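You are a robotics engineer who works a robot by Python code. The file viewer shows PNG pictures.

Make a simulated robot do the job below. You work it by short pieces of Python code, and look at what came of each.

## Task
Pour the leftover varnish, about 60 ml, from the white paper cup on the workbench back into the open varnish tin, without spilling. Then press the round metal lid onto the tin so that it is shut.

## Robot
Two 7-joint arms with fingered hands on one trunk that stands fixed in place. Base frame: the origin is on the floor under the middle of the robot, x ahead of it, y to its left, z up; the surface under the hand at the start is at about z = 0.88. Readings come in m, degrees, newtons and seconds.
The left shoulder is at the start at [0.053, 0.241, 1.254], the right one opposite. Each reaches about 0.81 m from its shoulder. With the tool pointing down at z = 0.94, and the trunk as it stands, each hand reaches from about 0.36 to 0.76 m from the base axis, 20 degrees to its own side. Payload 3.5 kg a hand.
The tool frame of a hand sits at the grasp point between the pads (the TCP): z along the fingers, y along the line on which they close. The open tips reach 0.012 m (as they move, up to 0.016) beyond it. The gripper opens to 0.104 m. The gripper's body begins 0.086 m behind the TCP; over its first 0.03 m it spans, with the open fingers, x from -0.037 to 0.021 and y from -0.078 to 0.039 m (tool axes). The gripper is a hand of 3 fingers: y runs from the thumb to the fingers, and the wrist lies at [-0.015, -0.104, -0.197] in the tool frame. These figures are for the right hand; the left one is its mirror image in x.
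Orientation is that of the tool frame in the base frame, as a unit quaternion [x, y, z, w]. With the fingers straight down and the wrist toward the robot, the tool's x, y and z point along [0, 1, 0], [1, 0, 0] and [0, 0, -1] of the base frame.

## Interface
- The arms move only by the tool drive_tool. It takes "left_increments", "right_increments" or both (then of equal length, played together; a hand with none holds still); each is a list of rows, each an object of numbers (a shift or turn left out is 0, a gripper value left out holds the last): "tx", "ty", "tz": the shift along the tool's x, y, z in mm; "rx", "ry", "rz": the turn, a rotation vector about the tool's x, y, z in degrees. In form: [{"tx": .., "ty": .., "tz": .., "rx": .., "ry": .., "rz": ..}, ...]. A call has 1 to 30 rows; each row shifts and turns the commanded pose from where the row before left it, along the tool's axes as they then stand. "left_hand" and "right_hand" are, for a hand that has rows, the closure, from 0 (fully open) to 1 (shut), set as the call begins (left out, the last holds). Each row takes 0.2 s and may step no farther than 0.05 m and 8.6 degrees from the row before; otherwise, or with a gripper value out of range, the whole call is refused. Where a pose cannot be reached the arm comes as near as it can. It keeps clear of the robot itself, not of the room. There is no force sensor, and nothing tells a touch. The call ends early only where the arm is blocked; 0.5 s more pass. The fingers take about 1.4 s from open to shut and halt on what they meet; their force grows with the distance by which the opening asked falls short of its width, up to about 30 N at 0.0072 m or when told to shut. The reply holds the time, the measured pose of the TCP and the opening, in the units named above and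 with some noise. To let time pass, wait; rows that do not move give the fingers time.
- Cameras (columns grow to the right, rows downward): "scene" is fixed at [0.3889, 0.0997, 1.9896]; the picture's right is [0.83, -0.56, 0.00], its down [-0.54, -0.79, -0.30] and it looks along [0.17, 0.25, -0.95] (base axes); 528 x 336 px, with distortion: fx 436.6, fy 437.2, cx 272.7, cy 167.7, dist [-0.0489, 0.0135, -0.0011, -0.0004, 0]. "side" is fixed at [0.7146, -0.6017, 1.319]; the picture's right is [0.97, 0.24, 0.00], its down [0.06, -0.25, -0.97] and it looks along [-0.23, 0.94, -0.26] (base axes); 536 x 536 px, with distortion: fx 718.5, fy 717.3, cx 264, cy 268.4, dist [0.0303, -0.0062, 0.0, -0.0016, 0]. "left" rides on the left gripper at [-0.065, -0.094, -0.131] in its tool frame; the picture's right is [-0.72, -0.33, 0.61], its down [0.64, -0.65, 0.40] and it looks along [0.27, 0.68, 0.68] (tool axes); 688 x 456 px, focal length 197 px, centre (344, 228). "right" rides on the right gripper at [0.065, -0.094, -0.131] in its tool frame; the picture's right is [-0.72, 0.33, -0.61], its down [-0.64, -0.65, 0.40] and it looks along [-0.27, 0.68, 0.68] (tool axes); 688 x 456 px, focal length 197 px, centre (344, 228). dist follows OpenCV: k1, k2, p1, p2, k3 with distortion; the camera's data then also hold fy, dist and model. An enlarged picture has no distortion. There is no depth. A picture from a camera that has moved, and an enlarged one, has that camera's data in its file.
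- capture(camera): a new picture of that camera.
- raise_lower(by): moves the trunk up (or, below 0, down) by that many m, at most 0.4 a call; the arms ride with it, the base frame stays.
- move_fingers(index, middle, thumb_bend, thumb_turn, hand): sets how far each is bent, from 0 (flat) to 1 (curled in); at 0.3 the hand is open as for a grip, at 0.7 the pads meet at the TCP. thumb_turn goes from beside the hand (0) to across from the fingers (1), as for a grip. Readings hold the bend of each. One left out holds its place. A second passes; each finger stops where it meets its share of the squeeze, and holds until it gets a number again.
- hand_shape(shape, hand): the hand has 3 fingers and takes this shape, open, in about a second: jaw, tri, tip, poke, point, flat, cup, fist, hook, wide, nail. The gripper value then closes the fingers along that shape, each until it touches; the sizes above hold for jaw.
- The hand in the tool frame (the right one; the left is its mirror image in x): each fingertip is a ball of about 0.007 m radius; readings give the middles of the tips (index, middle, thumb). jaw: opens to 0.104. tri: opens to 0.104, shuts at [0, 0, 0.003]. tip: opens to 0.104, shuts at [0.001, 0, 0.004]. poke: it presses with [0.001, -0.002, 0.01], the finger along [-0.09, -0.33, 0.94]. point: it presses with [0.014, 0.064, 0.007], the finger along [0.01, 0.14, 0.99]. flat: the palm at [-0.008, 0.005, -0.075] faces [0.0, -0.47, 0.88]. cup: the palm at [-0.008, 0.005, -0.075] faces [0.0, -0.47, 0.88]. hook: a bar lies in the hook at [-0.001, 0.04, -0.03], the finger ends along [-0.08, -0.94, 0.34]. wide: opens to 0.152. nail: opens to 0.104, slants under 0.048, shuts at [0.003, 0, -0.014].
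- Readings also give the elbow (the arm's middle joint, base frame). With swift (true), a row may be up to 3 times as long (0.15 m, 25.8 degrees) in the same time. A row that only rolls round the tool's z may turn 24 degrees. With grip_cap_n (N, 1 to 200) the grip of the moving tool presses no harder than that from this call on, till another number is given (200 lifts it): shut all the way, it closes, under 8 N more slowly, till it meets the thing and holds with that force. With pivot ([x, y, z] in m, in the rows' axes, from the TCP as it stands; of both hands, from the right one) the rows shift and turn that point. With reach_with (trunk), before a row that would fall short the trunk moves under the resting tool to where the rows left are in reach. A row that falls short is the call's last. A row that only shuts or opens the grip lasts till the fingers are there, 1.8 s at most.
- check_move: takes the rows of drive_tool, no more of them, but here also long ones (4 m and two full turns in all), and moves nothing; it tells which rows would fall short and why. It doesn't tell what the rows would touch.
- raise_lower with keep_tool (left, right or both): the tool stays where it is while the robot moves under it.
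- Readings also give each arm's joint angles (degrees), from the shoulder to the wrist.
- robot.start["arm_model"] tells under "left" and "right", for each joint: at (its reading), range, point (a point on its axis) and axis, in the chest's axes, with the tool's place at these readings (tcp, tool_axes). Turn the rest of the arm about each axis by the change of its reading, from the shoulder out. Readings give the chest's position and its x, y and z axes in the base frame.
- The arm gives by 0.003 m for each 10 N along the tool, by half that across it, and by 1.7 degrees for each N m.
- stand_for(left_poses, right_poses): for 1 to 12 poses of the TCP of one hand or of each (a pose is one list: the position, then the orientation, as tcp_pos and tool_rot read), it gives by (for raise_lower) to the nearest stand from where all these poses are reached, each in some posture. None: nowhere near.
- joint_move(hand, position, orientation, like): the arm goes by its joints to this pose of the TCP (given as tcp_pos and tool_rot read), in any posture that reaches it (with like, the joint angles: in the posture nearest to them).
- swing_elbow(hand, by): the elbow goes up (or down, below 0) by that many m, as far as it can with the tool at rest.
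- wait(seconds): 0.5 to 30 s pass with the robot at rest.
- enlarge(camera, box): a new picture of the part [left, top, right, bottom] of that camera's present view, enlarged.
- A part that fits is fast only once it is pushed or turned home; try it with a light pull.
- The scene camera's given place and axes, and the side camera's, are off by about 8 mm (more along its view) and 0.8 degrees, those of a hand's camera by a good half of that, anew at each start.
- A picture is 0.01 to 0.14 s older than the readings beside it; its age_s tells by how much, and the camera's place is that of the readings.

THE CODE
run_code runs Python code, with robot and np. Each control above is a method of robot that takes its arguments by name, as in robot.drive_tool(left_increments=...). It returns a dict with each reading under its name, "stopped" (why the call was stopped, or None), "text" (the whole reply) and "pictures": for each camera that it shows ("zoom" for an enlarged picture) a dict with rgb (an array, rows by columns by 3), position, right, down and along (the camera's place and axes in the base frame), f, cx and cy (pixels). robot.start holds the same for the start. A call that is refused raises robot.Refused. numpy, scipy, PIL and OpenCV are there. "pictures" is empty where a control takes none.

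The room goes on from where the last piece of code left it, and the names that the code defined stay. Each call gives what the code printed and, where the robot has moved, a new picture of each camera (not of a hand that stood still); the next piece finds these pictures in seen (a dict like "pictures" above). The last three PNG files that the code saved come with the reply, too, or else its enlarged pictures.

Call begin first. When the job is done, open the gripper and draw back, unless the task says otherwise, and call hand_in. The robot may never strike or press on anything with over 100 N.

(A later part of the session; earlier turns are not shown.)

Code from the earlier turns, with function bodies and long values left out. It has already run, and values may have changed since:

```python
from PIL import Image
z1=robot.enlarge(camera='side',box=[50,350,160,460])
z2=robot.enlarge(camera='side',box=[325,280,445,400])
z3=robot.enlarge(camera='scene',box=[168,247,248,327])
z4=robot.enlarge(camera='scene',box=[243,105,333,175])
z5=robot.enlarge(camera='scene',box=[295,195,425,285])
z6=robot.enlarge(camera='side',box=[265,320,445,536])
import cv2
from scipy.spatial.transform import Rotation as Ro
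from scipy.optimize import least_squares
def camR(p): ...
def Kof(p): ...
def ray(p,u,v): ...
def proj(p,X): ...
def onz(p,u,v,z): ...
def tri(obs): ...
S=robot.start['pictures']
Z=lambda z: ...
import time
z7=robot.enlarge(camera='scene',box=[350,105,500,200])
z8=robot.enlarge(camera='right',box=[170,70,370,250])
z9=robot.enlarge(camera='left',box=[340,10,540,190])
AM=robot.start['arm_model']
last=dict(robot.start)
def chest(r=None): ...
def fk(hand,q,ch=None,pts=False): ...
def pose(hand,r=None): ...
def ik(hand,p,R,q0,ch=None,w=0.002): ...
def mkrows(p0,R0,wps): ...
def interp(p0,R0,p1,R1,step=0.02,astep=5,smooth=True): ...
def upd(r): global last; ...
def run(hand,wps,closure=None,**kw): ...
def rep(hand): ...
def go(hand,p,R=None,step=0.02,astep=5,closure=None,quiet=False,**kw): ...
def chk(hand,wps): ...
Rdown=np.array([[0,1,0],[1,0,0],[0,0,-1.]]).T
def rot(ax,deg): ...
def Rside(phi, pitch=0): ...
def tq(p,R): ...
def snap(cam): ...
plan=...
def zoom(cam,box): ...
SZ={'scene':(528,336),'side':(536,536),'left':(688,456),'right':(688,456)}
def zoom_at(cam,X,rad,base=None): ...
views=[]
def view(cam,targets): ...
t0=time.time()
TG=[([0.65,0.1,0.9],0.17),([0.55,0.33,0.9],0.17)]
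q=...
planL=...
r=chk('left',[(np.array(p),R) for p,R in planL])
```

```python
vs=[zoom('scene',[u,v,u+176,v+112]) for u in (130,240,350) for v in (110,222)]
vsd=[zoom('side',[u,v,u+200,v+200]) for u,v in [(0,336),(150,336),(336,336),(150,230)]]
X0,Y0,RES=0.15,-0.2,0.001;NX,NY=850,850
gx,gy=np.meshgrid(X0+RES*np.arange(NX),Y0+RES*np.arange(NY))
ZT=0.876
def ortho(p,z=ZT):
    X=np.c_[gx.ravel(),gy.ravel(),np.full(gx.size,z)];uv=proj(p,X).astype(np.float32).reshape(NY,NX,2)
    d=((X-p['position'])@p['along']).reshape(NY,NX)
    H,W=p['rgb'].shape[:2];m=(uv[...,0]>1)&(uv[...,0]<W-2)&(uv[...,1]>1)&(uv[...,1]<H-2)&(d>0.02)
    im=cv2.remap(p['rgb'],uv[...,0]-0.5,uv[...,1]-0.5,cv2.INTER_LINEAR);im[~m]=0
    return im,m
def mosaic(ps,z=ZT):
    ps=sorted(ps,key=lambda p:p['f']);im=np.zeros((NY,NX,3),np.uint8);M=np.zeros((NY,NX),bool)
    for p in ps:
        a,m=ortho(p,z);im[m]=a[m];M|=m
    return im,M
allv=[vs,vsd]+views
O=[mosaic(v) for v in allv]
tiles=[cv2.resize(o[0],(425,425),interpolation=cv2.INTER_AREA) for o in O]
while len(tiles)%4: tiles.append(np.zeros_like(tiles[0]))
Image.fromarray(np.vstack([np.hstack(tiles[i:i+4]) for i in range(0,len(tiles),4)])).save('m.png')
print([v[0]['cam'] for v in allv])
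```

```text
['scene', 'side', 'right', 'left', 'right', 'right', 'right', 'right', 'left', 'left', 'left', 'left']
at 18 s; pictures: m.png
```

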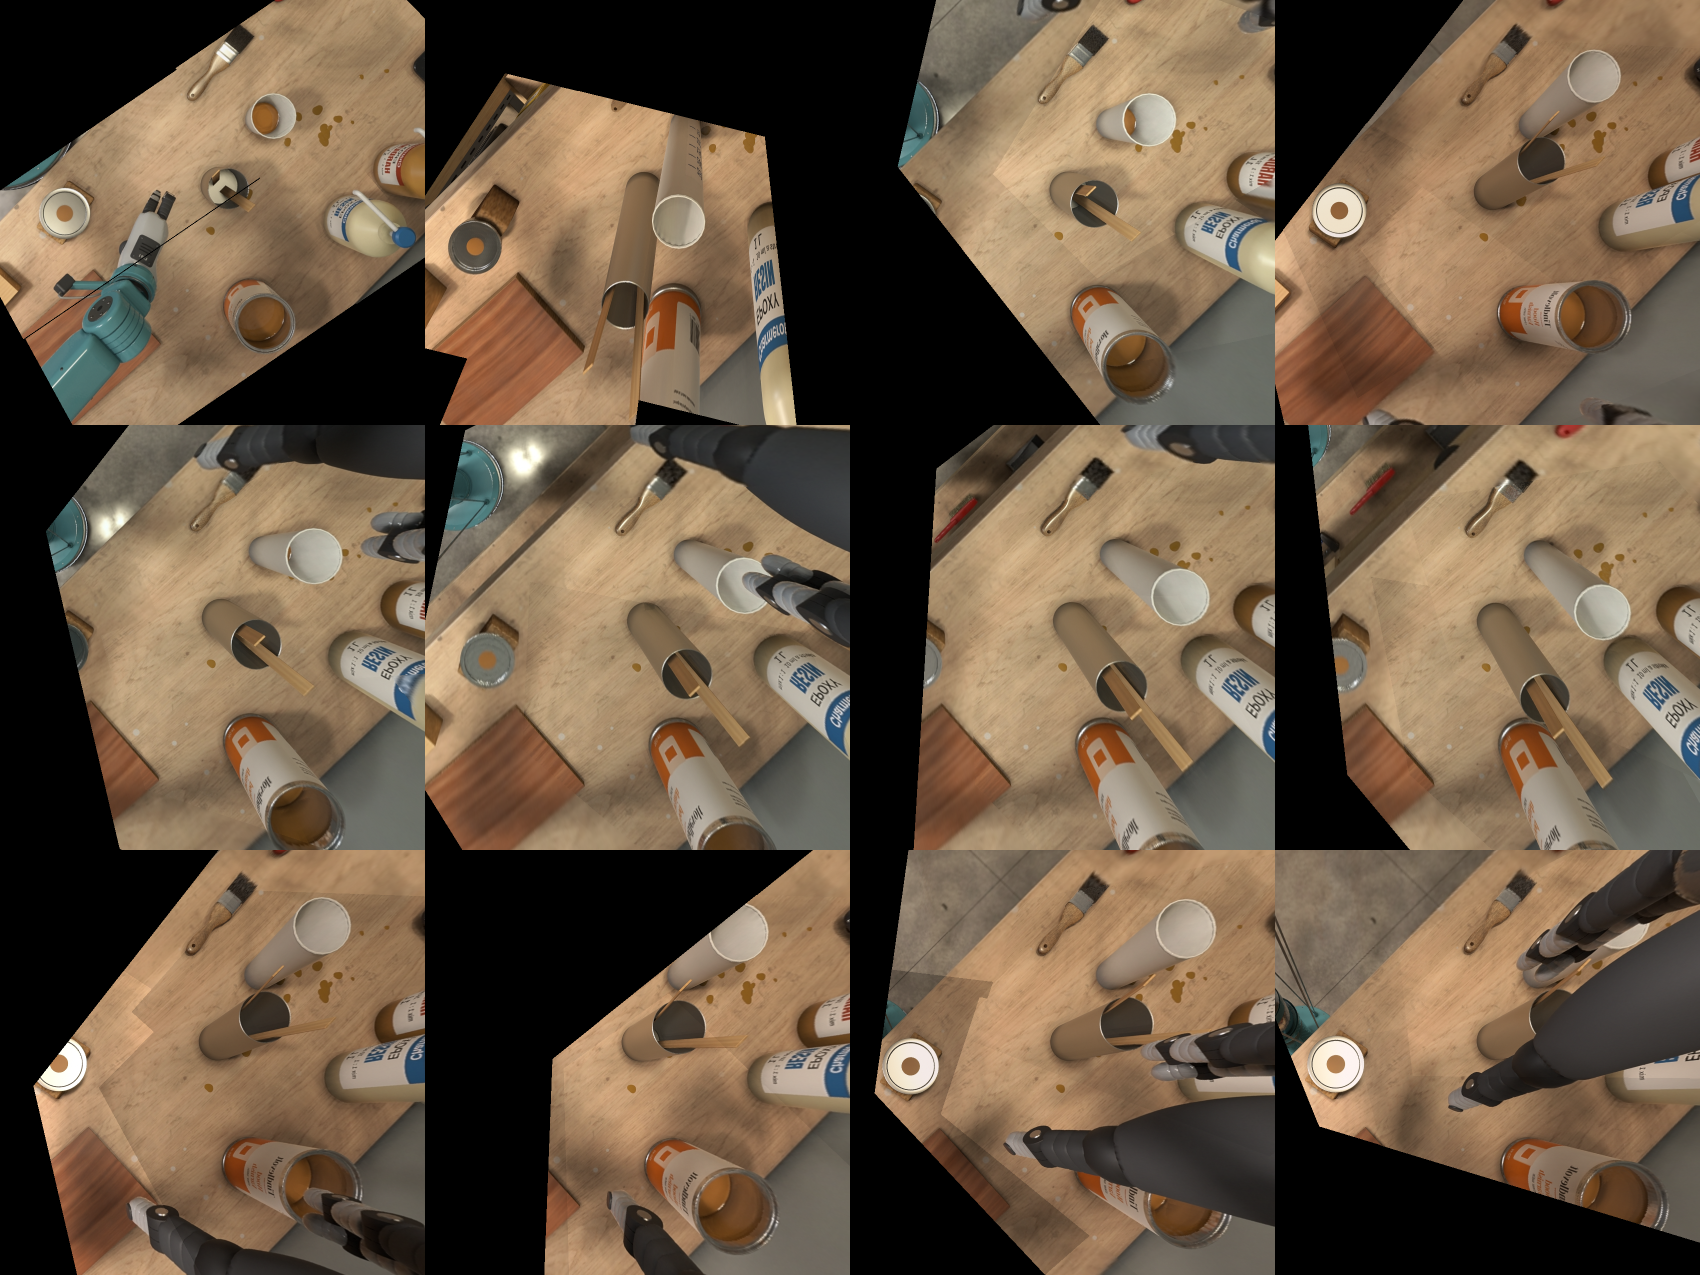

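```python
def hp(im):
    g=np.log(cv2.cvtColor(im,cv2.COLOR_RGB2GRAY).astype(np.float32)+10)
    return np.clip(cv2.GaussianBlur(g,(0,0),1.2)-cv2.GaussianBlur(g,(0,0),5),-0.08,0.08)
def woodmask(o):
    hsv=cv2.cvtColor(o[0],cv2.COLOR_RGB2HSV);m=(hsv[...,0]>=9)&(hsv[...,0]<=24)&(hsv[...,1]>45)&(hsv[...,2]>95)&o[1]
    m=cv2.morphologyEx(m.astype(np.uint8),cv2.MORPH_CLOSE,np.ones((13,13)))
    return m.astype(bool)&(gx+gy>0.43)&(gx+gy<1.24)
def matchall(O,pairs,h=22,s=20,st=24):
    Hs=[hp(o[0]) for o in O];Ms=[cv2.erode(woodmask(o).astype(np.uint8),np.ones((2*h+5,2*h+5))) for o in O];out=[]
    for a,b in pairs:
        for y in range(h+s,NY-h-s,st):
            for x in range(h+s,NX-h-s,st):
                if not(Ms[a][y,x] and Ms[b][y,x]):continue
                c=cv2.matchTemplate(Hs[b][y-h-s:y+h+s+1,x-h-s:x+h+s+1],Hs[a][y-h:y+h+1,x-h:x+h+1],cv2.TM_CCOEFF_NORMED)
                _,mx,_,(i,j)=cv2.minMaxLoc(c)
                if mx<0.68 or i in(0,2*s) or j in(0,2*s):continue
                c2=c.copy();c2[max(0,j-5):j+6,max(0,i-5):i+6]=-1
                if c2.max()>mx-0.15:continue
                di=0.5*(c[j,i-1]-c[j,i+1])/(c[j,i-1]-2*mx+c[j,i+1]);dj=0.5*(c[j-1,i]-c[j+1,i])/(c[j-1,i]-2*mx+c[j+1,i])
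                out.append((a,b,X0+RES*x,Y0+RES*y,X0+RES*(x+i-s+di),Y0+RES*(y+j-s+dj)))
    return np.array(out)
nv=len(allv)
Mt=matchall(O,[(a,b) for a in range(nv) for b in range(a+1,nv)])
print(len(Mt),[int(((Mt[:,0]==i)|(Mt[:,1]==i)).sum()) for i in range(nv)])
CAMS=['scene','side','left','right']
def ba(allv,Mt,zt=ZT):
    nv=len(allv);Pp=np.array([v[0]['position'] for v in allv]);Rr=np.array([Ro.from_matrix(camR(v[0]).T).as_matrix() for v in allv]);ci=np.array([CAMS.index(v[0]['cam']) for v in allv])
    a=Mt[:,0].astype(int);b=Mt[:,1].astype(int)
    da=np.einsum('nji,nj->ni',Rr[a],np.c_[Mt[:,2:4],np.full(len(Mt),zt)]-Pp[a]);db=np.einsum('nji,nj->ni',Rr[b],np.c_[Mt[:,4:6],np.full(len(Mt),zt)]-Pp[b])
    def res(x,full=False):
        C=x[:24].reshape(4,6);z=x[24];V=x[25:].reshape(nv,6);T=C[ci]+V*(ci>=2)[:,None]
        P=Pp+np.einsum('nij,nj->ni',Rr,T[:,:3]);R=Rr@Ro.from_rotvec(T[:,3:]).as_matrix()
        def hit(i,d):
            w=np.einsum('nij,nj->ni',R[i],d);return (P[i]+w*((z-P[i][:,2])/w[:,2])[:,None])[:,:2]
        e=hit(a,da)-hit(b,db)
        if full:return e
        n=np.linalg.norm(e,axis=1,keepdims=True)/0.0006;er=e/0.0006*np.sqrt(np.log1p(n*n)/(n*n+1e-12))*0.4
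        sg=np.array([[.008]*3+[.012]*3]*2+[[.004]*3+[.007]*3]*2)
        return np.r_[er.ravel(),(C/sg).ravel(),(V/np.array([.0005]*3+[.0012]*3)).ravel()]
    x=np.zeros(25+6*nv);x[24]=zt
    s=least_squares(res,x,x_scale=0.001);e=np.linalg.norm(res(s.x,True),axis=1)
    cov=np.linalg.inv(s.jac.T@s.jac)
    return s.x,e,np.sqrt(np.diag(cov))
x,e,sd=ba(allv,Mt)
print('median',np.median(e),np.percentile(e,90),'z',x[24],sd[24])
for i,c in enumerate(CAMS):print(c,x[6*i:6*i+3]*1000,np.degrees(x[6*i+3:6*i+6]),'sd',sd[6*i:6*i+3]*1000,np.degrees(sd[6*i+3:6*i+6]))
V=x[25:].reshape(nv,6);print(np.c_[V[:,:3]*1000,np.degrees(V[:,3:])])
```

```text
11252 [1644, 1254, 2164, 2523, 2228, 1993, 2142, 2124, 2131, 1266, 1634, 1401]
median 0.0003114389702849761 0.0007642852716391241 z 0.8809640449201116 0.001179827693497749
scene [ -4.2313 -10.5111   4.9091] [-0.2353 -0.5722 -0.4314] sd [1.4302 2.0286 1.5676] [0.1028 0.0737 0.0641]
side [-4.5273 -2.2871  7.7738] [ 0.2085 -0.122   0.1448] sd [1.1234 1.1167 1.2804] [0.017  0.0661 0.0221]
left [4.8098 2.812  4.4987] [ 0.1602  0.0466 -0.4834] sd [0.7617 0.7408 0.8372] [0.0532 0.0463 0.0512]
right [-6.2131 -2.9931  0.593 ] [-0.5843 -0.3414  0.3081] sd [0.9288 0.648  0.9029] [0.0545 0.046  0.0485]
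[[ 0.      0.     -0.     -0.      0.     -0.    ]
 [-0.     -0.     -0.     -0.     -0.      0.    ]
 [ 0.1208 -0.2743  0.6566 -0.0102  0.0193 -0.0282]
 [ 0.1047  0.6564 -0.2039 -0.0171  0.0079 -0.0386]
 [-0.2984  0.593  -0.5937 -0.0411 -0.0116  0.0163]
 [ 0.2055  0.1883 -0.3439  0.0704  0.0491  0.0026]
 [ 0.3466  0.1319  0.0916 -0.0091 -0.074  -0.0467]
 [-0.4705 -0.6842  0.1984 -0.0272  0.0073  0.065 ]
 [ 0.1676 -0.2232  0.1533 -0.0271 -0.0052  0.0622]
 [-0.3027 -0.2269 -0.0026  0.0195  0.0447 -0.0308]
 [-0.073  -0.4019  0.3828 -0.0197 -0.0281  0.0083]
 [ 0.178   0.238  -0.2597  0.0489 -0.018  -0.0152]]
at 18 s; pictures: none, as the robot has not moved
```

```python
CAL={c:x[6*i:6*i+6].copy() for i,c in enumerate(CAMS)};ZB=x[24]
def cor(p,cam=None):
    cam=cam or p['cam'];c=CAL[cam];R=camR(p).T;U,_,Vt=np.linalg.svd(R);R=U@Vt
    q=dict(p);q['position']=np.array(p['position'])+R@c[:3];R2=R@Ro.from_rotvec(c[3:]).as_matrix()
    q['right'],q['down'],q['along']=R2[:,0],R2[:,1],R2[:,2];q['cam']=cam;return q
sc=lambda z:cor(Z(z),'scene');sd_=lambda z:cor(Z(z),'side');SL=cor(S['left'],'left');SR=cor(S['right'],'right')
print('lid',tri([(sd_(z1),250,188),(sc(z3),261,165),(SL,606,258)]))
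print('tin top',tri([(sd_(z2),266,122),(sc(z4),267,136)]))
print('cup top',tri([(sd_(z6),323,289),(sc(z5),368,226),(cor(Z(z8),'right'),397,388),(cor(Z(z9),'left'),475,157)]))
print('can top',tri([(sd_(z6),172,142),(sc(z5),135,125)]))
print('drop',tri([(sc(z5),24,54),(SL,447,186),(SR,159,205)]))
print('drop2',tri([(sc(z5),352,139),(sd_(z6),450,466)]))
def circ(c,r,n=90,ax=None):
    t=np.linspace(0,2*np.pi,n,endpoint=False);P=np.c_[r*np.cos(t),r*np.sin(t),0*t]
    if ax is not None:P=P@ax.T
    return P+np.array(c)
def draw(p,curves,scale=1,pts=None):
    im=np.ascontiguousarray(p['rgb']).copy()
    if scale!=1: im=cv2.resize(im,None,fx=scale,fy=scale,interpolation=cv2.INTER_CUBIC)
    cols=[(0,255,0),(255,0,0),(0,128,255),(255,0,255),(255,255,0),(0,255,255)]
    for k,C in enumerate(curves):
        for u,v in proj(p,C):
            if abs(u)<5000 and abs(v)<5000: cv2.circle(im,(int((u*scale-0.5)*16),int((v*scale-0.5)*16)),14,cols[k%6],-1,cv2.LINE_AA,4)
    return im
def sheet(ims,n=3,name='m.png'):
    H=max(i.shape[0] for i in ims);W=max(i.shape[1] for i in ims);out=np.zeros((H*((len(ims)+n-1)//n),W*min(n,len(ims)),3),np.uint8)
    for k,i in enumerate(ims): out[(k//n)*H:(k//n)*H+i.shape[0],(k%n)*W:(k%n)*W+i.shape[1]]=i
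    Image.fromarray(out).save(name)
def zc(cam,X,rad): 
    b=cor(snap(cam));return cor(zoom_at(cam,np.array(X),rad,b))
lidz=[zc(c,[0.28,0.228,0.91],0.06) for c in CAMS]
sheet([p['rgb'] for p in lidz],2)
```

```text
lid (array([0.2758, 0.2334, 0.9134]), [0.0003, 0.0004, 0.0004])
tin top (array([0.6386, 0.4228, 0.9967]), [0.0004, 0.0004])
cup top (array([0.6602, 0.0542, 0.98  ]), [0.0019, 0.0019, 0.0039, 0.0025])
can top (array([0.5791, 0.1841, 0.9806]), [0.0001, 0.0001])
drop (array([0.5609, 0.2742, 0.8846]), [0.0008, 0.0005, 0.0013])
drop2 (array([0.7156, 0.1001, 0.8809]), [0.0004, 0.0004])
at 18 s; pictures: m.png
```

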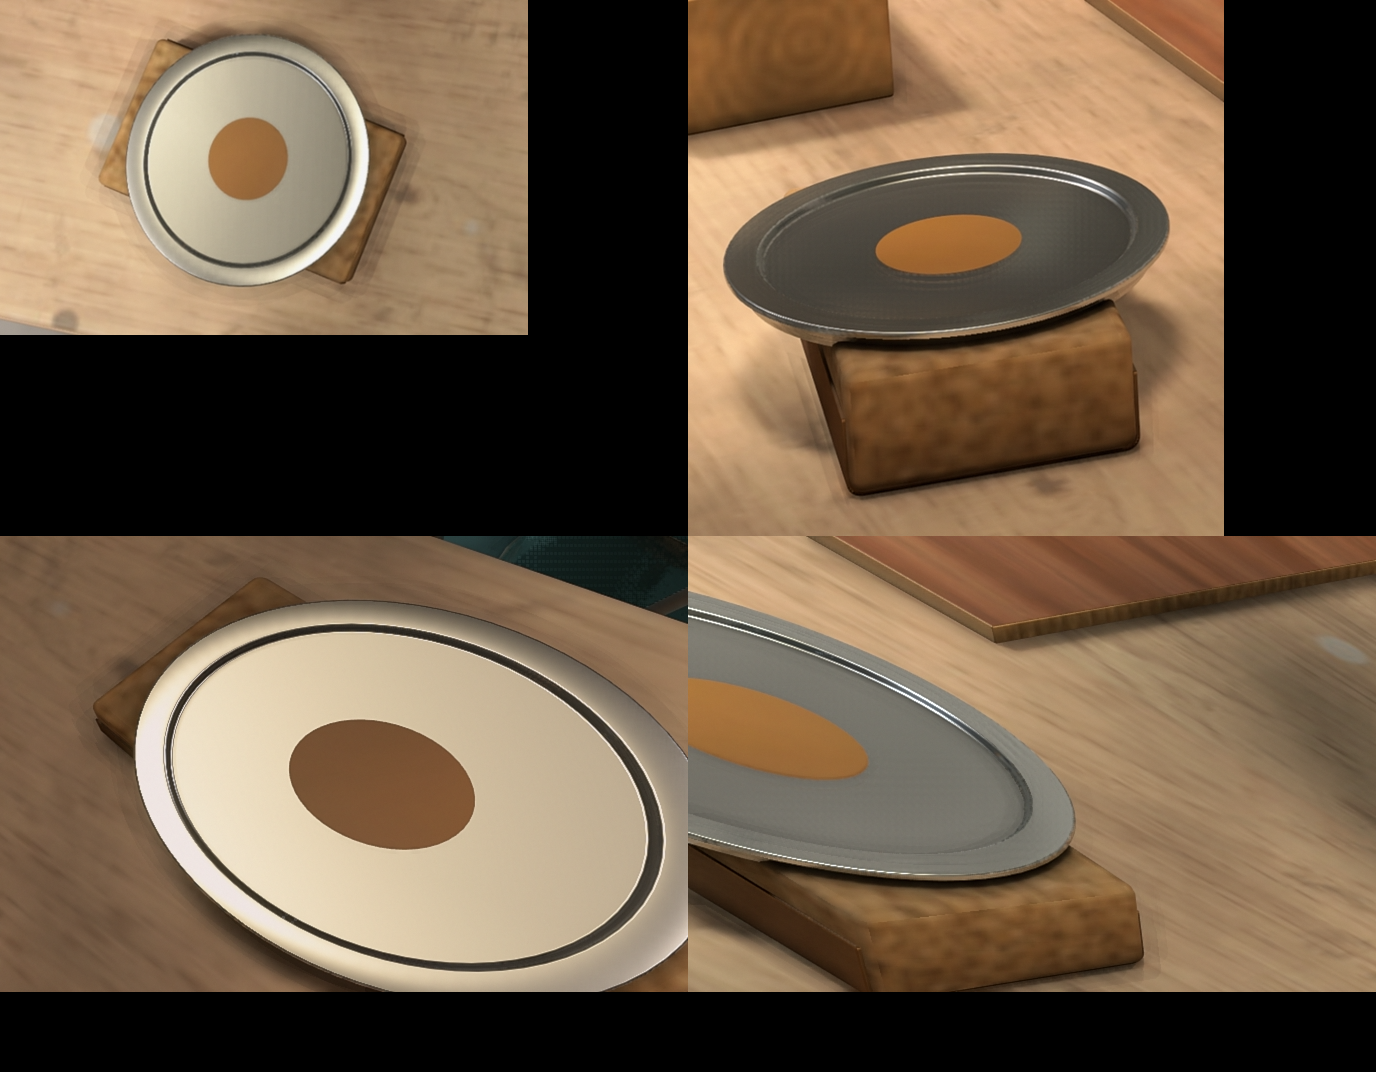

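```python
from scipy.ndimage import map_coordinates,gaussian_filter
def axes_of(tx,ty): return Ro.from_rotvec([tx,ty,0]).as_matrix()
def edgepts(p,c,r,ax=None,w=6,n=120,sel=None,thr=2.0):
    im=gaussian_filter(p['rgb'].astype(float),(0.8,0.8,0));C=circ(c,r,n,ax);uv=proj(p,C);T=np.roll(uv,-1,0)-np.roll(uv,1,0);T/=np.linalg.norm(T,axis=1)[:,None];N=np.c_[T[:,1],-T[:,0]]
    s=np.arange(-w,w+.01,0.25);out=[];H,W=im.shape[:2]
    for i in range(n):
        if sel is not None and not sel(C[i],uv[i]):continue
        q=uv[i]+s[:,None]*N[i]
        if q.min()<2 or q[:,0].max()>W-2 or q[:,1].max()>H-2:continue
        v=np.stack([map_coordinates(im[...,k],[q[:,1]-.5,q[:,0]-.5],order=1) for k in range(3)],1)
        g=np.linalg.norm(v[4:]-v[:-4],axis=1);k=g.argmax()
        if g[k]>thr and 0<k<len(g)-1: out.append(q[k+2])
    return np.array(out).reshape(-1,2)
def circres(p,uv,c,r,ax):
    C=proj(p,circ(c,r,360,ax));d=np.linalg.norm(uv[:,None]-C[None],axis=2);k=d.argmin(1)
    T=C[(k+1)%360]-C[k-1];T/=np.linalg.norm(T,axis=1)[:,None];e=(uv-C[k]);e=e[:,0]*T[:,1]-e[:,1]*T[:,0]
    return e*((np.array(c)-p['position'])@p['along'])/p['f']*1000
def fitcirc(ps,c,r,tilt=False,ws=(8,4,3),sels=None,fixr=False,fixz=False,t0=(0,0)):
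    x=np.r_[c,r,t0].astype(float);free=[0,1]+([] if fixz else [2])+([] if fixr else [3])+([4,5] if tilt else [])
    for w in ws:
        E=[edgepts(p,x[:3],x[3],axes_of(*x[4:]),w,sel=None if sels is None else sels[i]) for i,p in enumerate(ps)]
        def f(y):
            xx=x.copy();xx[free]=y;return np.concatenate([circres(p,e,xx[:3],xx[3],axes_of(*xx[4:])) for p,e in zip(ps,E) if len(e)])
        s=least_squares(f,x[free],loss='cauchy',f_scale=0.3,x_scale=0.001,diff_step=None);x[free]=s.x
    print('c',x[:3],'r',round(x[3],4),'tilt',np.degrees(x[4:]).round(2),'n',[len(e) for e in E],'med mm',np.median(abs(s.fun)).round(2))
    return x
ld=fitcirc(lidz,[0.2758,0.2334,0.9134],0.016,tilt=True)
lo=fitcirc(lidz,[0.2758,0.2334,0.9145],0.049,tilt=True)
tinz=[sc(z4),sd_(z2),cor(views[0][2]),cor(views[1][2]),cor(views[7][2])]
to=fitcirc(tinz,[0.6386,0.4228,0.9967],0.0505)
sheet([draw(p,[circ(ld[:3],ld[3]),circ(lo[:3],lo[3])]) for p in lidz],2,'a.png')
sheet([draw(p,[circ(to[:3],to[3]),circ(to[:3],0.043),circ([to[0],to[1],ZB],to[3])]) for p in tinz],3,'b.png')
cupz=[sc(z5),sd_(z6),cor(views[0][1]),cor(views[1][1]),cor(views[2][1]),cor(views[6][1])]
co=fitcirc(cupz,[0.660,0.054,0.980],0.04)
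sheet([draw(p,[circ(co[:3],co[3]),circ([co[0],co[1],ZB],0.028)]) for p in cupz],3,'c.png')
```

```text
c [0.2756 0.2337 0.9132] r 0.0161 tilt [0.15 0.07] n [120, 120, 120, 65] med mm 0.07
c [0.2755 0.2336 0.9146] r 0.049 tilt [-0.07 -0.07] n [118, 106, 89, 53] med mm 0.1
c [0.6374 0.4205 0.9985] r 0.0519 tilt [0. 0.] n [101, 112, 46, 94, 82] med mm 0.43
c [0.6624 0.0536 0.9825] r 0.0398 tilt [0. 0.] n [119, 118, 117, 95, 120, 92] med mm 0.3
at 18 s; pictures: a.png
```

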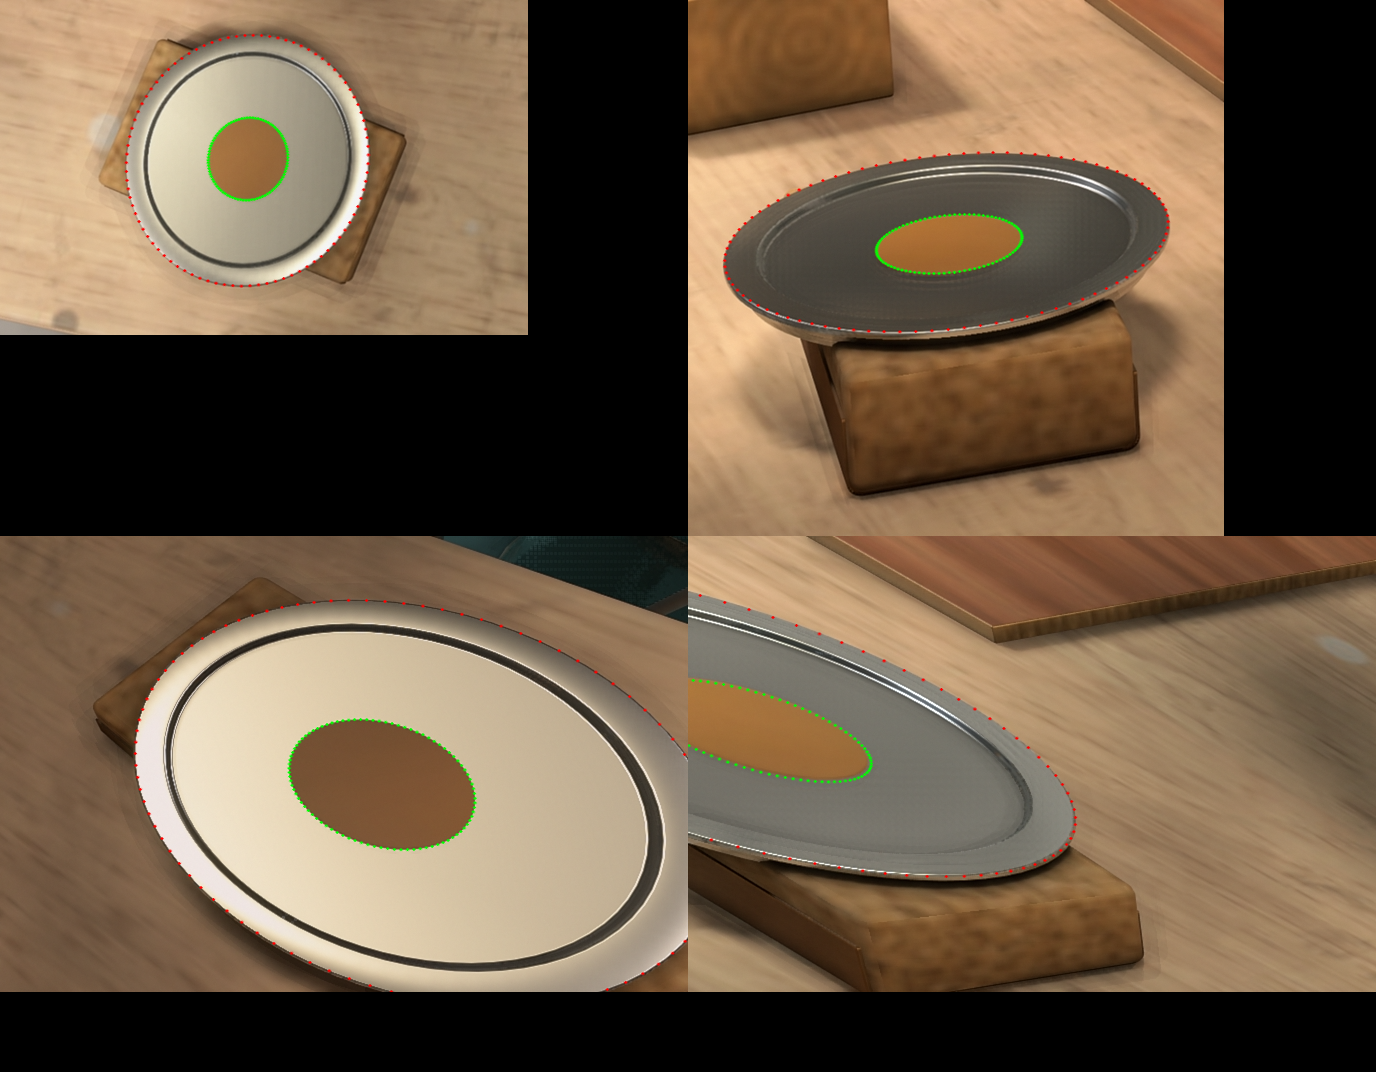

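View /workdir/runs/start0/b.png

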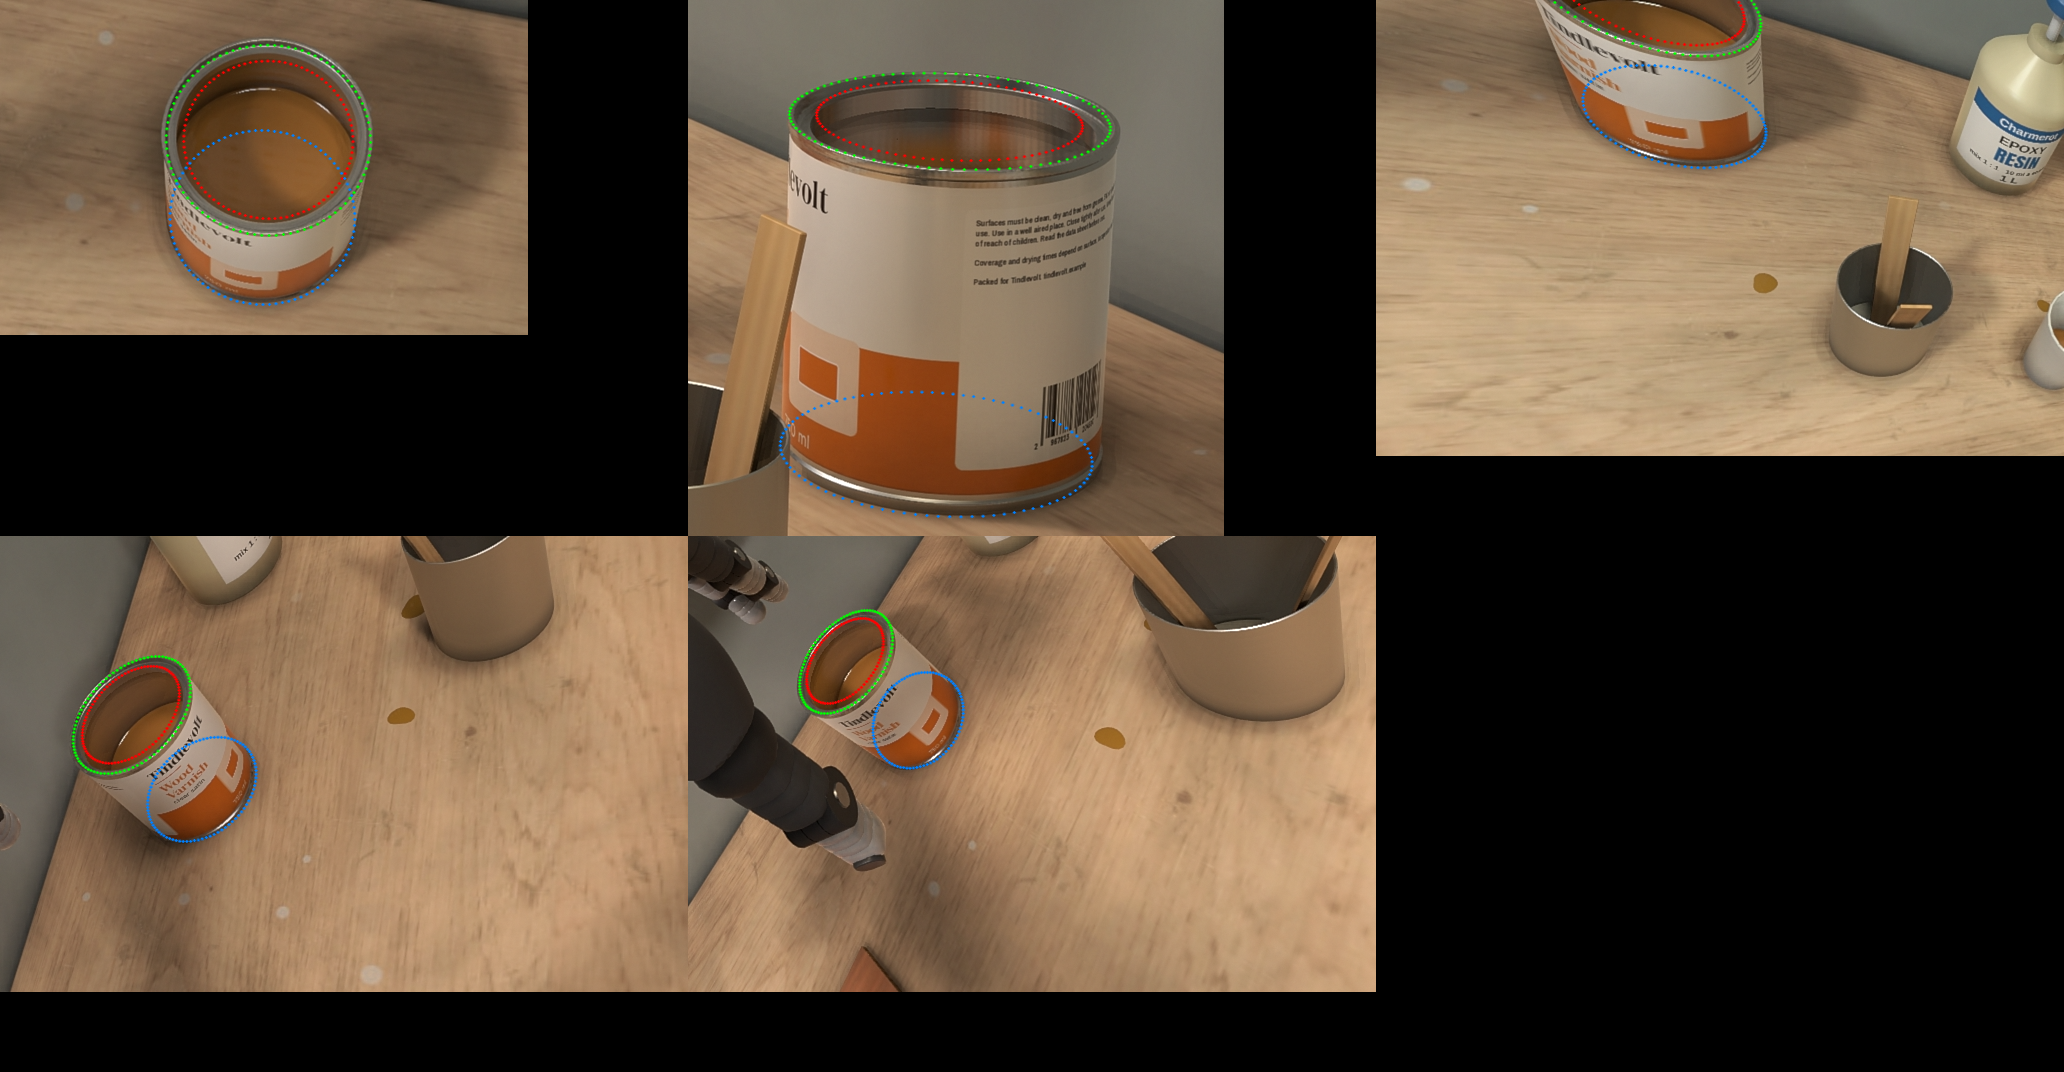

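View /workdir/runs/start0/c.png

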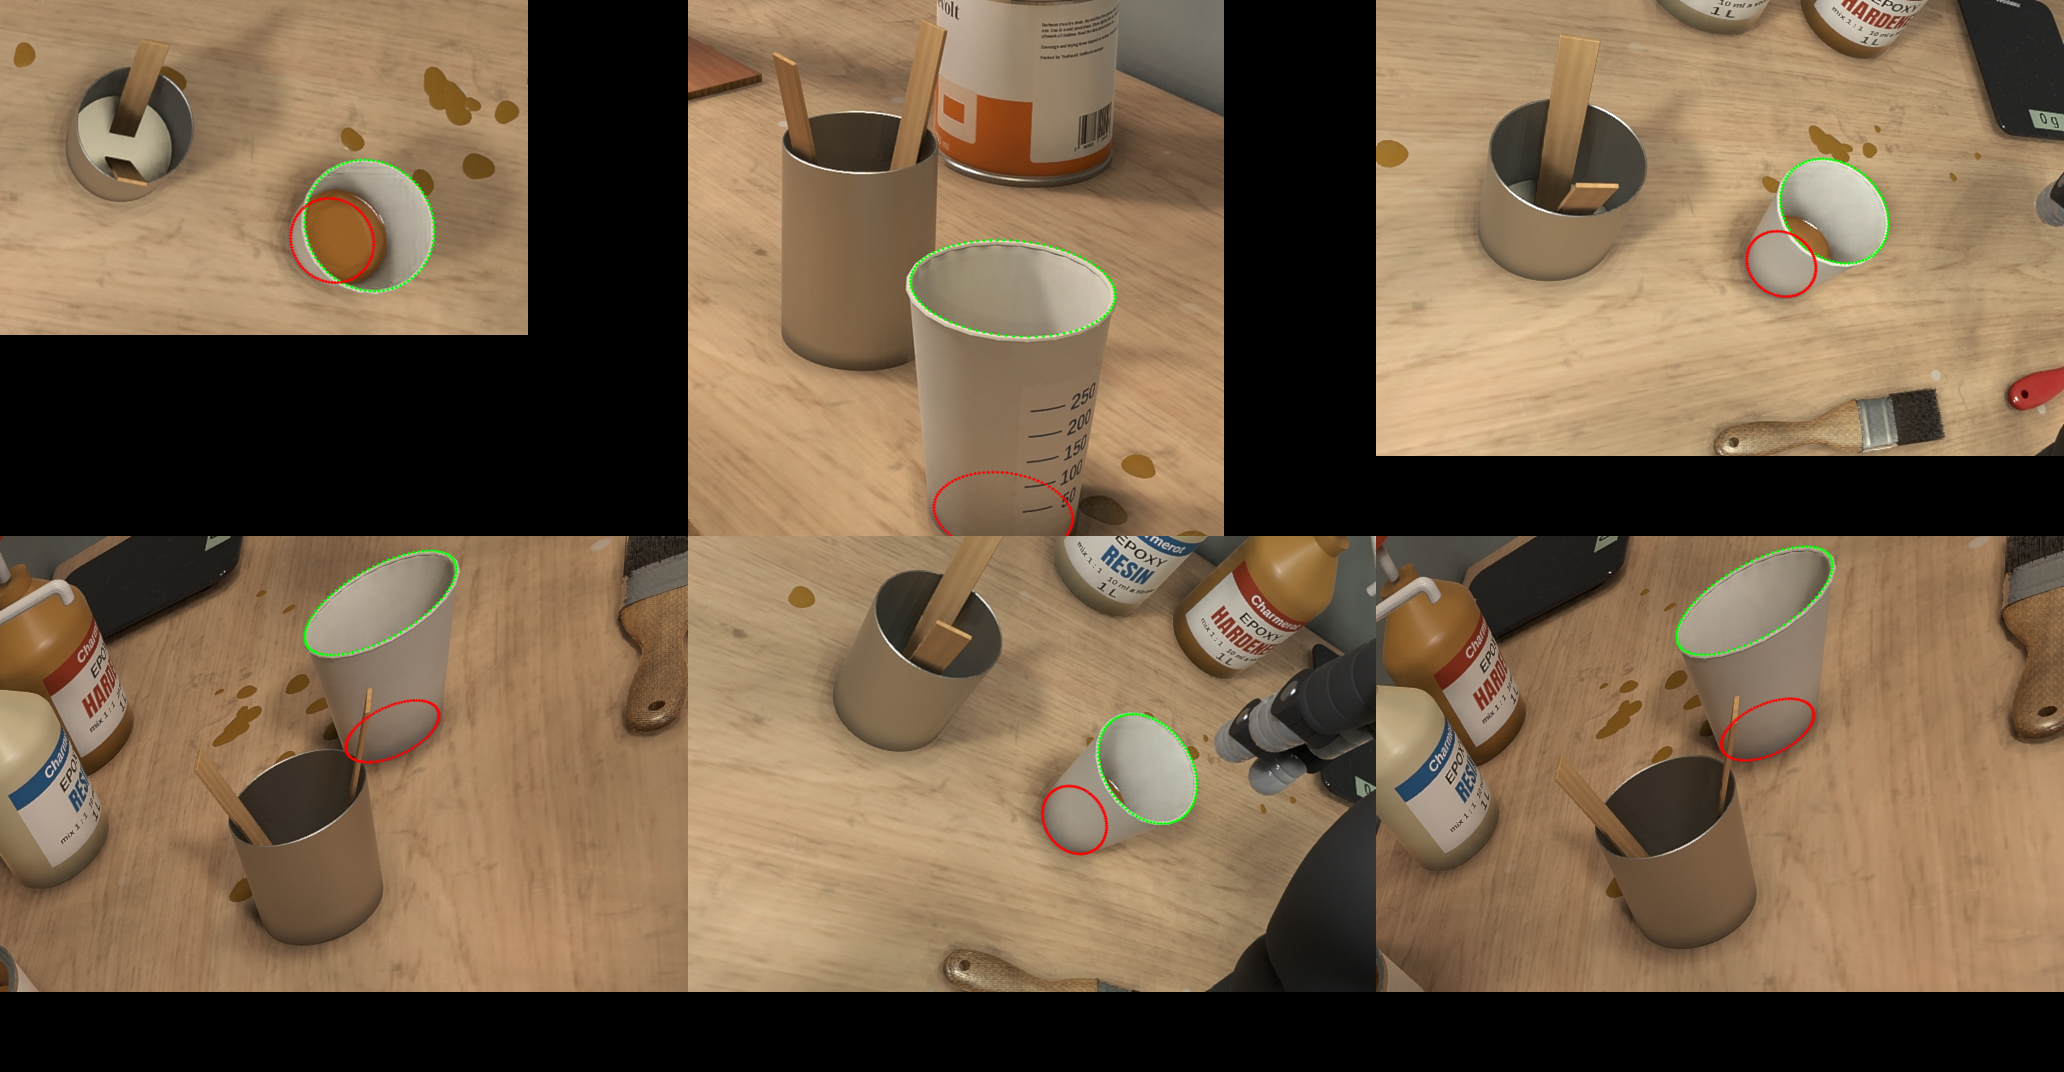

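```python
print('stick',tri([(sc(z5),154,41),(sd_(z6),246,24)]), tri([(sc(z5),132,182),(sd_(z6),97,57)]))
SS=cor(S['scene'],'scene');SD=cor(S['side'],'side')
print('shelf',tri([(SS,253,68),(SD,371,144)]),tri([(SS,262,28),(SD,416,140)]))
print('nozzle',tri([(sc(z7),176,240),(cor(Z(z8),'right'),395,151),(cor(Z(z9),'left'),245,152)]),'cap',tri([(sc(z7),198,80),(cor(Z(z8),'right'),378,44),(cor(Z(z9),'left'),150,189)]))
CUP=np.array([0.6624,0.0536,0.9825]);TIN=np.array([0.639,0.4225,0.997]);LID=np.array([0.2755,0.2336,0.9146])
def d_cyl(P,c,r,z1):
    a=np.linalg.norm(P[:,:2]-c,axis=1)-r;b=P[:,2]-z1
    return np.where((a<0)&(b<0),np.maximum(a,b),np.hypot(np.maximum(a,0),np.maximum(b,0)))
def d_seg(P,a,b,r):
    a=np.array(a);b=np.array(b);t=np.clip((P-a)@(b-a)/((b-a)@(b-a)),0,1);return np.linalg.norm(P-a-t[:,None]*(b-a),axis=1)-r
def d_shelf(P):
    n=(P[:,0]+P[:,1])/2**.5;t=(P[:,0]-P[:,1])/2**.5
    return np.sqrt(np.maximum(1.102/2**.5-n,0)**2+np.maximum(t-0.11/2**.5,0)**2+np.maximum(abs(P[:,2]-1.225)-0.012,0)**2)
OBS={'table':lambda P:np.where(P[:,0]+P[:,1]>0.36,P[:,2]-ZB,1),'can':lambda P:d_cyl(P,[0.579,0.184],0.037,0.981),
 'sticks':lambda P:np.minimum(d_seg(P,[0.59,0.195,0.95],[0.610,0.209,1.034],0.01),d_seg(P,[0.57,0.17,0.95],[0.55,0.148,1.034],0.01)),
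 'resin':lambda P:np.minimum(d_cyl(P,[0.825,0.245],0.052,1.13),d_seg(P,[0.825,0.245,1.11],[0.763,0.182,1.10],0.01)),
 'hard':lambda P:np.minimum(d_cyl(P,[0.925,0.145],0.052,1.13),d_seg(P,[0.925,0.145,1.11],[0.863,0.082,1.10],0.01)),
 'tin':lambda P:d_cyl(P,TIN[:2],0.054,0.998),'lid':lambda P:d_cyl(P,LID[:2],0.065,0.916),'shelf':d_shelf,'wall':lambda P:(1.23-P[:,0]-P[:,1])/2**.5}
def handspheres(gap,hand='left'):
    g=gap/2+0.008;L=[]
    for xx in(-0.007,0.013):
        for s in np.linspace(0,1,4):
            L.append([xx,g+s*(0.058-g)*0.8,0.003-s*0.045,0.008+0.004*s]);L.append([xx,(g+(0.058-g)*0.8)*(1-s)+0.03*s,-0.042-s*0.04,0.013])
    for s in np.linspace(0,1,5):L.append([0,-g+s*(g-0.045),0.002-s*0.09,0.009+0.012*s])
    for s in np.linspace(0,1,4):L.append([0.008+0.007*s,0.0-0.104*s,-0.10-0.097*s,0.034+0.012*s])
    L.append([-0.065,-0.094,-0.131,0.022]);L=np.array(L)
    if hand=='right':L[:,0]*=-1
    return L
def clear(hand,q,gap=0.07,extra=None,ch=None,skip=()):
    p,R,P=fk(hand,q,ch,pts=True);L=handspheres(gap,hand)
    if extra is not None:L=np.vstack([L,extra])
    X=p+L[:,:3]@R.T;rad=L[:,3]
    s=np.linspace(0,1,6)[:,None];X=np.vstack([X,P[3]+(P[5]-P[3])*s,P[1]+(P[3]-P[1])*s]);rad=np.r_[rad,[0.05]*6,[0.055]*6]
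    return {k:float((f(X)-rad).min()) for k,f in OBS.items() if k not in skip}
GH=0.050 # TCP under the cup's rim
def cup_pose(phi,beta,alpha,th,lip):
    # hand pose, for cup tipped by th toward azimuth phi+alpha, with its lowest lip point at lip
    a=np.radians(phi+alpha);d=np.array([np.cos(a),np.sin(a),0]);ax=np.cross([0,0,1],d);Q=rot(ax,th)
    return np.array(lip)-Q@(d*0.040+np.array([0,0,GH])),Q@Rside(phi,beta)
def lipat(phi,alpha,off,h):
    a=np.radians(phi+alpha);return TIN+np.array([np.cos(a)*off,np.sin(a)*off,h])
rgL=np.array(AM['left']['range'])
def margin(q,hand='left'):
    rg=np.array(AM[hand]['range']);return np.minimum(q-rg[:,0],rg[:,1]-q)
q0=np.array(last['left_joint angles'])
for beta in (15,25,35):
  for phi in (-45,-30,-15):
    q,e,a=ik('left',CUP-[0,0,GH],Rside(phi,beta),[10,40,40,70,40,-50,60]);c=clear('left',q,0.104)
    print('grasp',beta,phi,q.round(0),round(e,4),round(a,1),{k:round(v,3) for k,v in c.items() if v<0.06})
```

```text
stick (array([0.609 , 0.2155, 1.0314]), [0.0001, 0.0001]) (array([0.5487, 0.1541, 1.0317]), [0.0004, 0.0004])
shelf (array([0.6022, 0.5045, 1.226 ]), [0.0011, 0.0011]) (array([0.6663, 0.5703, 1.228 ]), [0.0005, 0.0005])
nozzle (array([0.7619, 0.1835, 1.0908]), [0.0006, 0.0008, 0.0002]) cap (array([0.8326, 0.2562, 1.1071]), [0.0003, 0.0008, 0.0009])
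grasp 15 -45 [ 25. -22.   7.  71.   7. -13.  50.] 0.0 0.0 {'table': 0.03, 'can': -0.009, 'sticks': 0.001, 'lid': 0.034}
grasp 15 -30 [ 27. -11. -22.  67. -68. -34. 151.] 0.0 0.0 {'table': 0.03, 'can': 0.01, 'sticks': 0.022, 'lid': 0.026}
grasp 15 -15 [ 37. -11. -38.  54. -67. -60. 169.] 0.0 0.0 {'table': 0.03, 'can': 0.029, 'sticks': 0.044, 'lid': 0.049}
grasp 25 -45 [ 26. -22.   4.  75. -14. -25.  66.] 0.0 0.0 {'table': 0.03, 'can': -0.005, 'sticks': -0.003, 'lid': 0.049}
grasp 25 -30 [ 26. -20.  -9.  71. -58. -35. 120.] 0.0 0.0 {'table': 0.03, 'can': 0.012, 'sticks': 0.021, 'lid': 0.055}
grasp 25 -15 [ 36. -14. -31.  59. -61. -61. 150.] 0.0 0.0 {'table': 0.03, 'can': 0.03, 'sticks': 0.041, 'lid': 0.054}
grasp 35 -45 [ 29. -22.   2.  76. -23. -37.  69.] 0.0 0.0 {'table': 0.031, 'can': 0.002, 'sticks': -0.003}
grasp 35 -30 [ 30. -18. -13.  71. -48. -48. 109.] 0.0 0.0 {'table': 0.031, 'can': 0.017, 'sticks': 0.024, 'lid': 0.056}
grasp 35 -15 [ 39. -17. -27.  59. -54. -66. 136.] 0.0 0.0 {'table': 0.031, 'can': 0.032, 'sticks': 0.041}
at 18 s; pictures: none, as the robot has not moved
```

```python
OBS['sticks']=lambda P:np.minimum(d_seg(P,[0.585,0.19,0.95],[0.609,0.2155,1.032],0.01),d_seg(P,[0.57,0.175,0.95],[0.549,0.154,1.032],0.01))
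OBS['resin']=lambda P:np.minimum(d_cyl(P,[0.832,0.256],0.052,1.115),d_seg(P,[0.832,0.256,1.10],[0.762,0.1835,1.092],0.01))
def cupsph(beta):
    R=Rside(0,beta);L=[]
    for hh in np.linspace(0,0.101,5):
        rr=0.029+0.011*hh/0.101
        for t in np.linspace(0,2*np.pi,12,endpoint=False):L.append(list(R.T@np.array([rr*np.cos(t),rr*np.sin(t),hh-0.101+GH]))+[0.001])
    return np.array(L)
def ikc(hand,p,R,q,ch=None):
    # local ik with a pull to mid-range
    rg=np.array(AM[hand]['range'],float);mid=rg.mean(1);half=(rg[:,1]-rg[:,0])/2;q=np.clip(q,rg[:,0]+1.1,rg[:,1]-1.1)
    def f(y):
        pp,RR=fk(hand,y,ch);return np.r_[(pp-p)*300,Ro.from_matrix(R.T@RR).as_rotvec()*60,(y-q)*0.003,0.15*((y-mid)/half)**3]
    s=least_squares(f,q,bounds=(rg[:,0]+1,rg[:,1]-1),max_nfev=25);e=f(s.x);return s.x,np.linalg.norm(e[:3])/300,np.degrees(np.linalg.norm(e[3:6])/60)
def hprof(th): return np.interp(th,[0,45,70,90,110,130],[0.16,0.085,0.045,0.032,0.025,0.025])
beta=25
qg,_,_=ikc('left',CUP-[0,0,GH],Rside(-20,beta),np.array([36,-10,-31,59,-61,-61,150.]));print(qg.round(0))
t0=time.time()
for alpha in (50,70,90):
  for phi in (-20,0,20):
    q=qg.copy();p0,R0=CUP-[0,0,GH]+[0,0,0.17],Rside(-20,beta)
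    q,_,_=ikc('left',p0,R0,q)
    p1,R1=cup_pose(phi,beta,alpha,0,lipat(phi,alpha,-0.03,hprof(0)))
    for p,R in interp(p0,R0,p1,R1,0.1,20,False):q,e,a=ikc('left',p,R,q)
    cm={};em=0;mm=999;qs=[]
    for th in (0,25,50,70,90,110,125):
        p,R=cup_pose(phi,beta,alpha,th,lipat(phi,alpha,-0.012,hprof(th)));q,e,a=ikc('left',p,R,q);em=max(em,e);mm=min(mm,margin(q).min());qs.append(q.round(0))
        for k,v in clear('left',q,0.07,cupsph(beta)).items():cm[k]=min(cm.get(k,9),v)
    print(alpha,phi,'err',round(em,4),'marg',round(mm),qs[0],qs[3],qs[-1],{k:round(v,3) for k,v in cm.items() if v<0.07})
print(time.time()-t0)
```

```text
[ 36.  -9. -35.  64. -54. -59. 147.]
50 -20 err 0.0832 marg 1 [ 23.  28.   5. 115.   4. -67.  99.] [  68.   40.  -25.   62.   55. -111.  103.] [  99.   32. -127.   11.  150. -114.   98.] {'tin': 0.024, 'shelf': -0.027, 'wall': 0.056}
50 0 err 0.0597 marg 1 [ 30.  14.  -3. 111. -28. -79. 109.] [  76.   -6.   51.   69.  -45. -114.   77.] [  97.   27.  133.   11.  -98. -114.  106.] {'table': 0.067, 'tin': 0.024, 'lid': 0.041, 'shelf': -0.042, 'wall': 0.041}
50 20 err 0.0357 marg 1 [ 41.   3.  -9.  94. -53. -88. 122.] [  72.   -6.   41.   70.  -37. -114.  104.] [  89.   27.   73.   11.  -24. -114.  124.] {'tin': 0.024, 'lid': 0.056, 'shelf': -0.045, 'wall': 0.03}
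70 -20 err 0.0403 marg 4 [ 25.  27.   2. 113.   1. -67. 100.] [  52.   35.   -2.   76.   53. -104.  115.] [  81.   36.  -14.   11.   76. -111.  116.] {'tin': 0.018, 'shelf': -0.045, 'wall': 0.029}
70 0 err 0.0115 marg 1 [ 33.  13.  -6. 107. -30. -78. 111.] [  53.    8.   24.   85.   10. -112.  115.] [  80.   32.   24.   11.   43. -106.  123.] {'tin': 0.018, 'lid': 0.043, 'shelf': -0.03, 'wall': 0.019}
70 20 err 0.0 marg 1 [ 44.   4. -10.  88. -52. -88. 125.] [  56.   -4.   28.   86.  -12. -105.  126.] [  70.   12.   60.   52.   14. -114.  135.] {'tin': 0.018, 'lid': 0.067, 'shelf': 0.006, 'wall': 0.042}
90 -20 err 0.0 marg 18 [ 28.  27.  -1. 110.  -0. -67. 101.] [ 38.  22.  16.  89.  44. -91. 119.] [ 56.  32.  17.  40.  78. -97. 129.] {'tin': 0.003, 'shelf': 0.032, 'wall': 0.029}
90 0 err 0.0 marg 20 [ 36.  13.  -7. 102. -30. -77. 113.] [ 41.   4.  23.  96.  14. -90. 127.] [ 47.  11.  43.  73.  51. -95. 144.] {'tin': 0.003, 'lid': 0.047, 'shelf': 0.053}
90 20 err 0.0 marg 18 [ 47.   4. -11.  83. -51. -86. 127.] [ 44.  -5.  20.  93. -10. -81. 143.] [ 45.  -4.  47.  90.  33. -83. 151.] {'tin': 0.003, 'lid': 0.066}
6.14192533493042
at 18 s; pictures: none, as the robot has not moved
```

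```python
Rg=Rside(-20,25);pg=CUP-[0,0,GH]
hz=np.array([np.cos(np.radians(-20)),np.sin(np.radians(-20)),0])
ph=np.array([0.57,0.05,1.16])
qh,e,a=ikc('left',ph,Rg,np.array([30,20,-20,100,-20,-60,120.]));print(qh.round(0),e,a)
q0=np.array(last['left_joint angles'])
for s in np.linspace(0,1,9):
    q=q0+(qh-q0)*s;p,R,P=fk('left',q,pts=True);c=clear('left',q,0.104);print(round(s,2),p,'elb',P[3],'wr',P[5],{k:round(v,3) for k,v in c.items() if v<0.12})
```

```text
[  50.   -0.  -48.  109.  -32. -106.  124.] 9.454176731317939e-05 0.013737148846763074
0.0 [0.421  0.2397 1.0795] elb [0.1687 0.5044 1.3494] wr [0.3813 0.3376 1.2767] {'can': 0.117, 'sticks': 0.088}
0.12 [0.4221 0.34   1.0565] elb [0.1122 0.5338 1.3039] wr [0.3582 0.4078 1.2598] {}
0.25 [0.4141 0.4016 1.0141] elb [0.0756 0.5422 1.2379] wr [0.3378 0.4461 1.2196] {'table': 0.116, 'tin': 0.104}
0.38 [0.4163 0.4171 0.9624] elb [0.066  0.5288 1.1632] wr [0.3332 0.4455 1.1681] {'table': 0.062, 'tin': 0.093}
0.5 [0.4403 0.3887 0.9204] elb [0.0848 0.4944 1.0935] wr [0.3483 0.4049 1.1236] {'table': 0.019, 'tin': 0.073, 'lid': 0.099}
0.62 [0.4852 0.3255 0.9088] elb [0.1269 0.4416 1.0417] wr [0.3757 0.3297 1.1037] {'table': 0.008, 'tin': 0.053, 'lid': 0.097}
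0.75 [0.5381 0.2395 0.9434] elb [0.1819 0.3745 1.0168] wr [0.399  0.2301 1.1184] {'table': 0.045, 'can': 0.035, 'sticks': 0.055, 'tin': 0.078, 'lid': 0.084}
0.88 [0.5759 0.1432 1.0304] elb [0.2368 0.298  1.0222] wr [0.3989 0.1202 1.1652] {'table': 0.086, 'can': 0.033, 'sticks': -0.005, 'lid': 0.052}
1.0 [0.57   0.0501 1.16  ] elb [0.2785 0.218  1.0551] wr [0.3604 0.0152 1.2298] {'table': 0.119, 'sticks': 0.112, 'lid': 0.084}
at 18 s; pictures: none, as the robot has not moved
```

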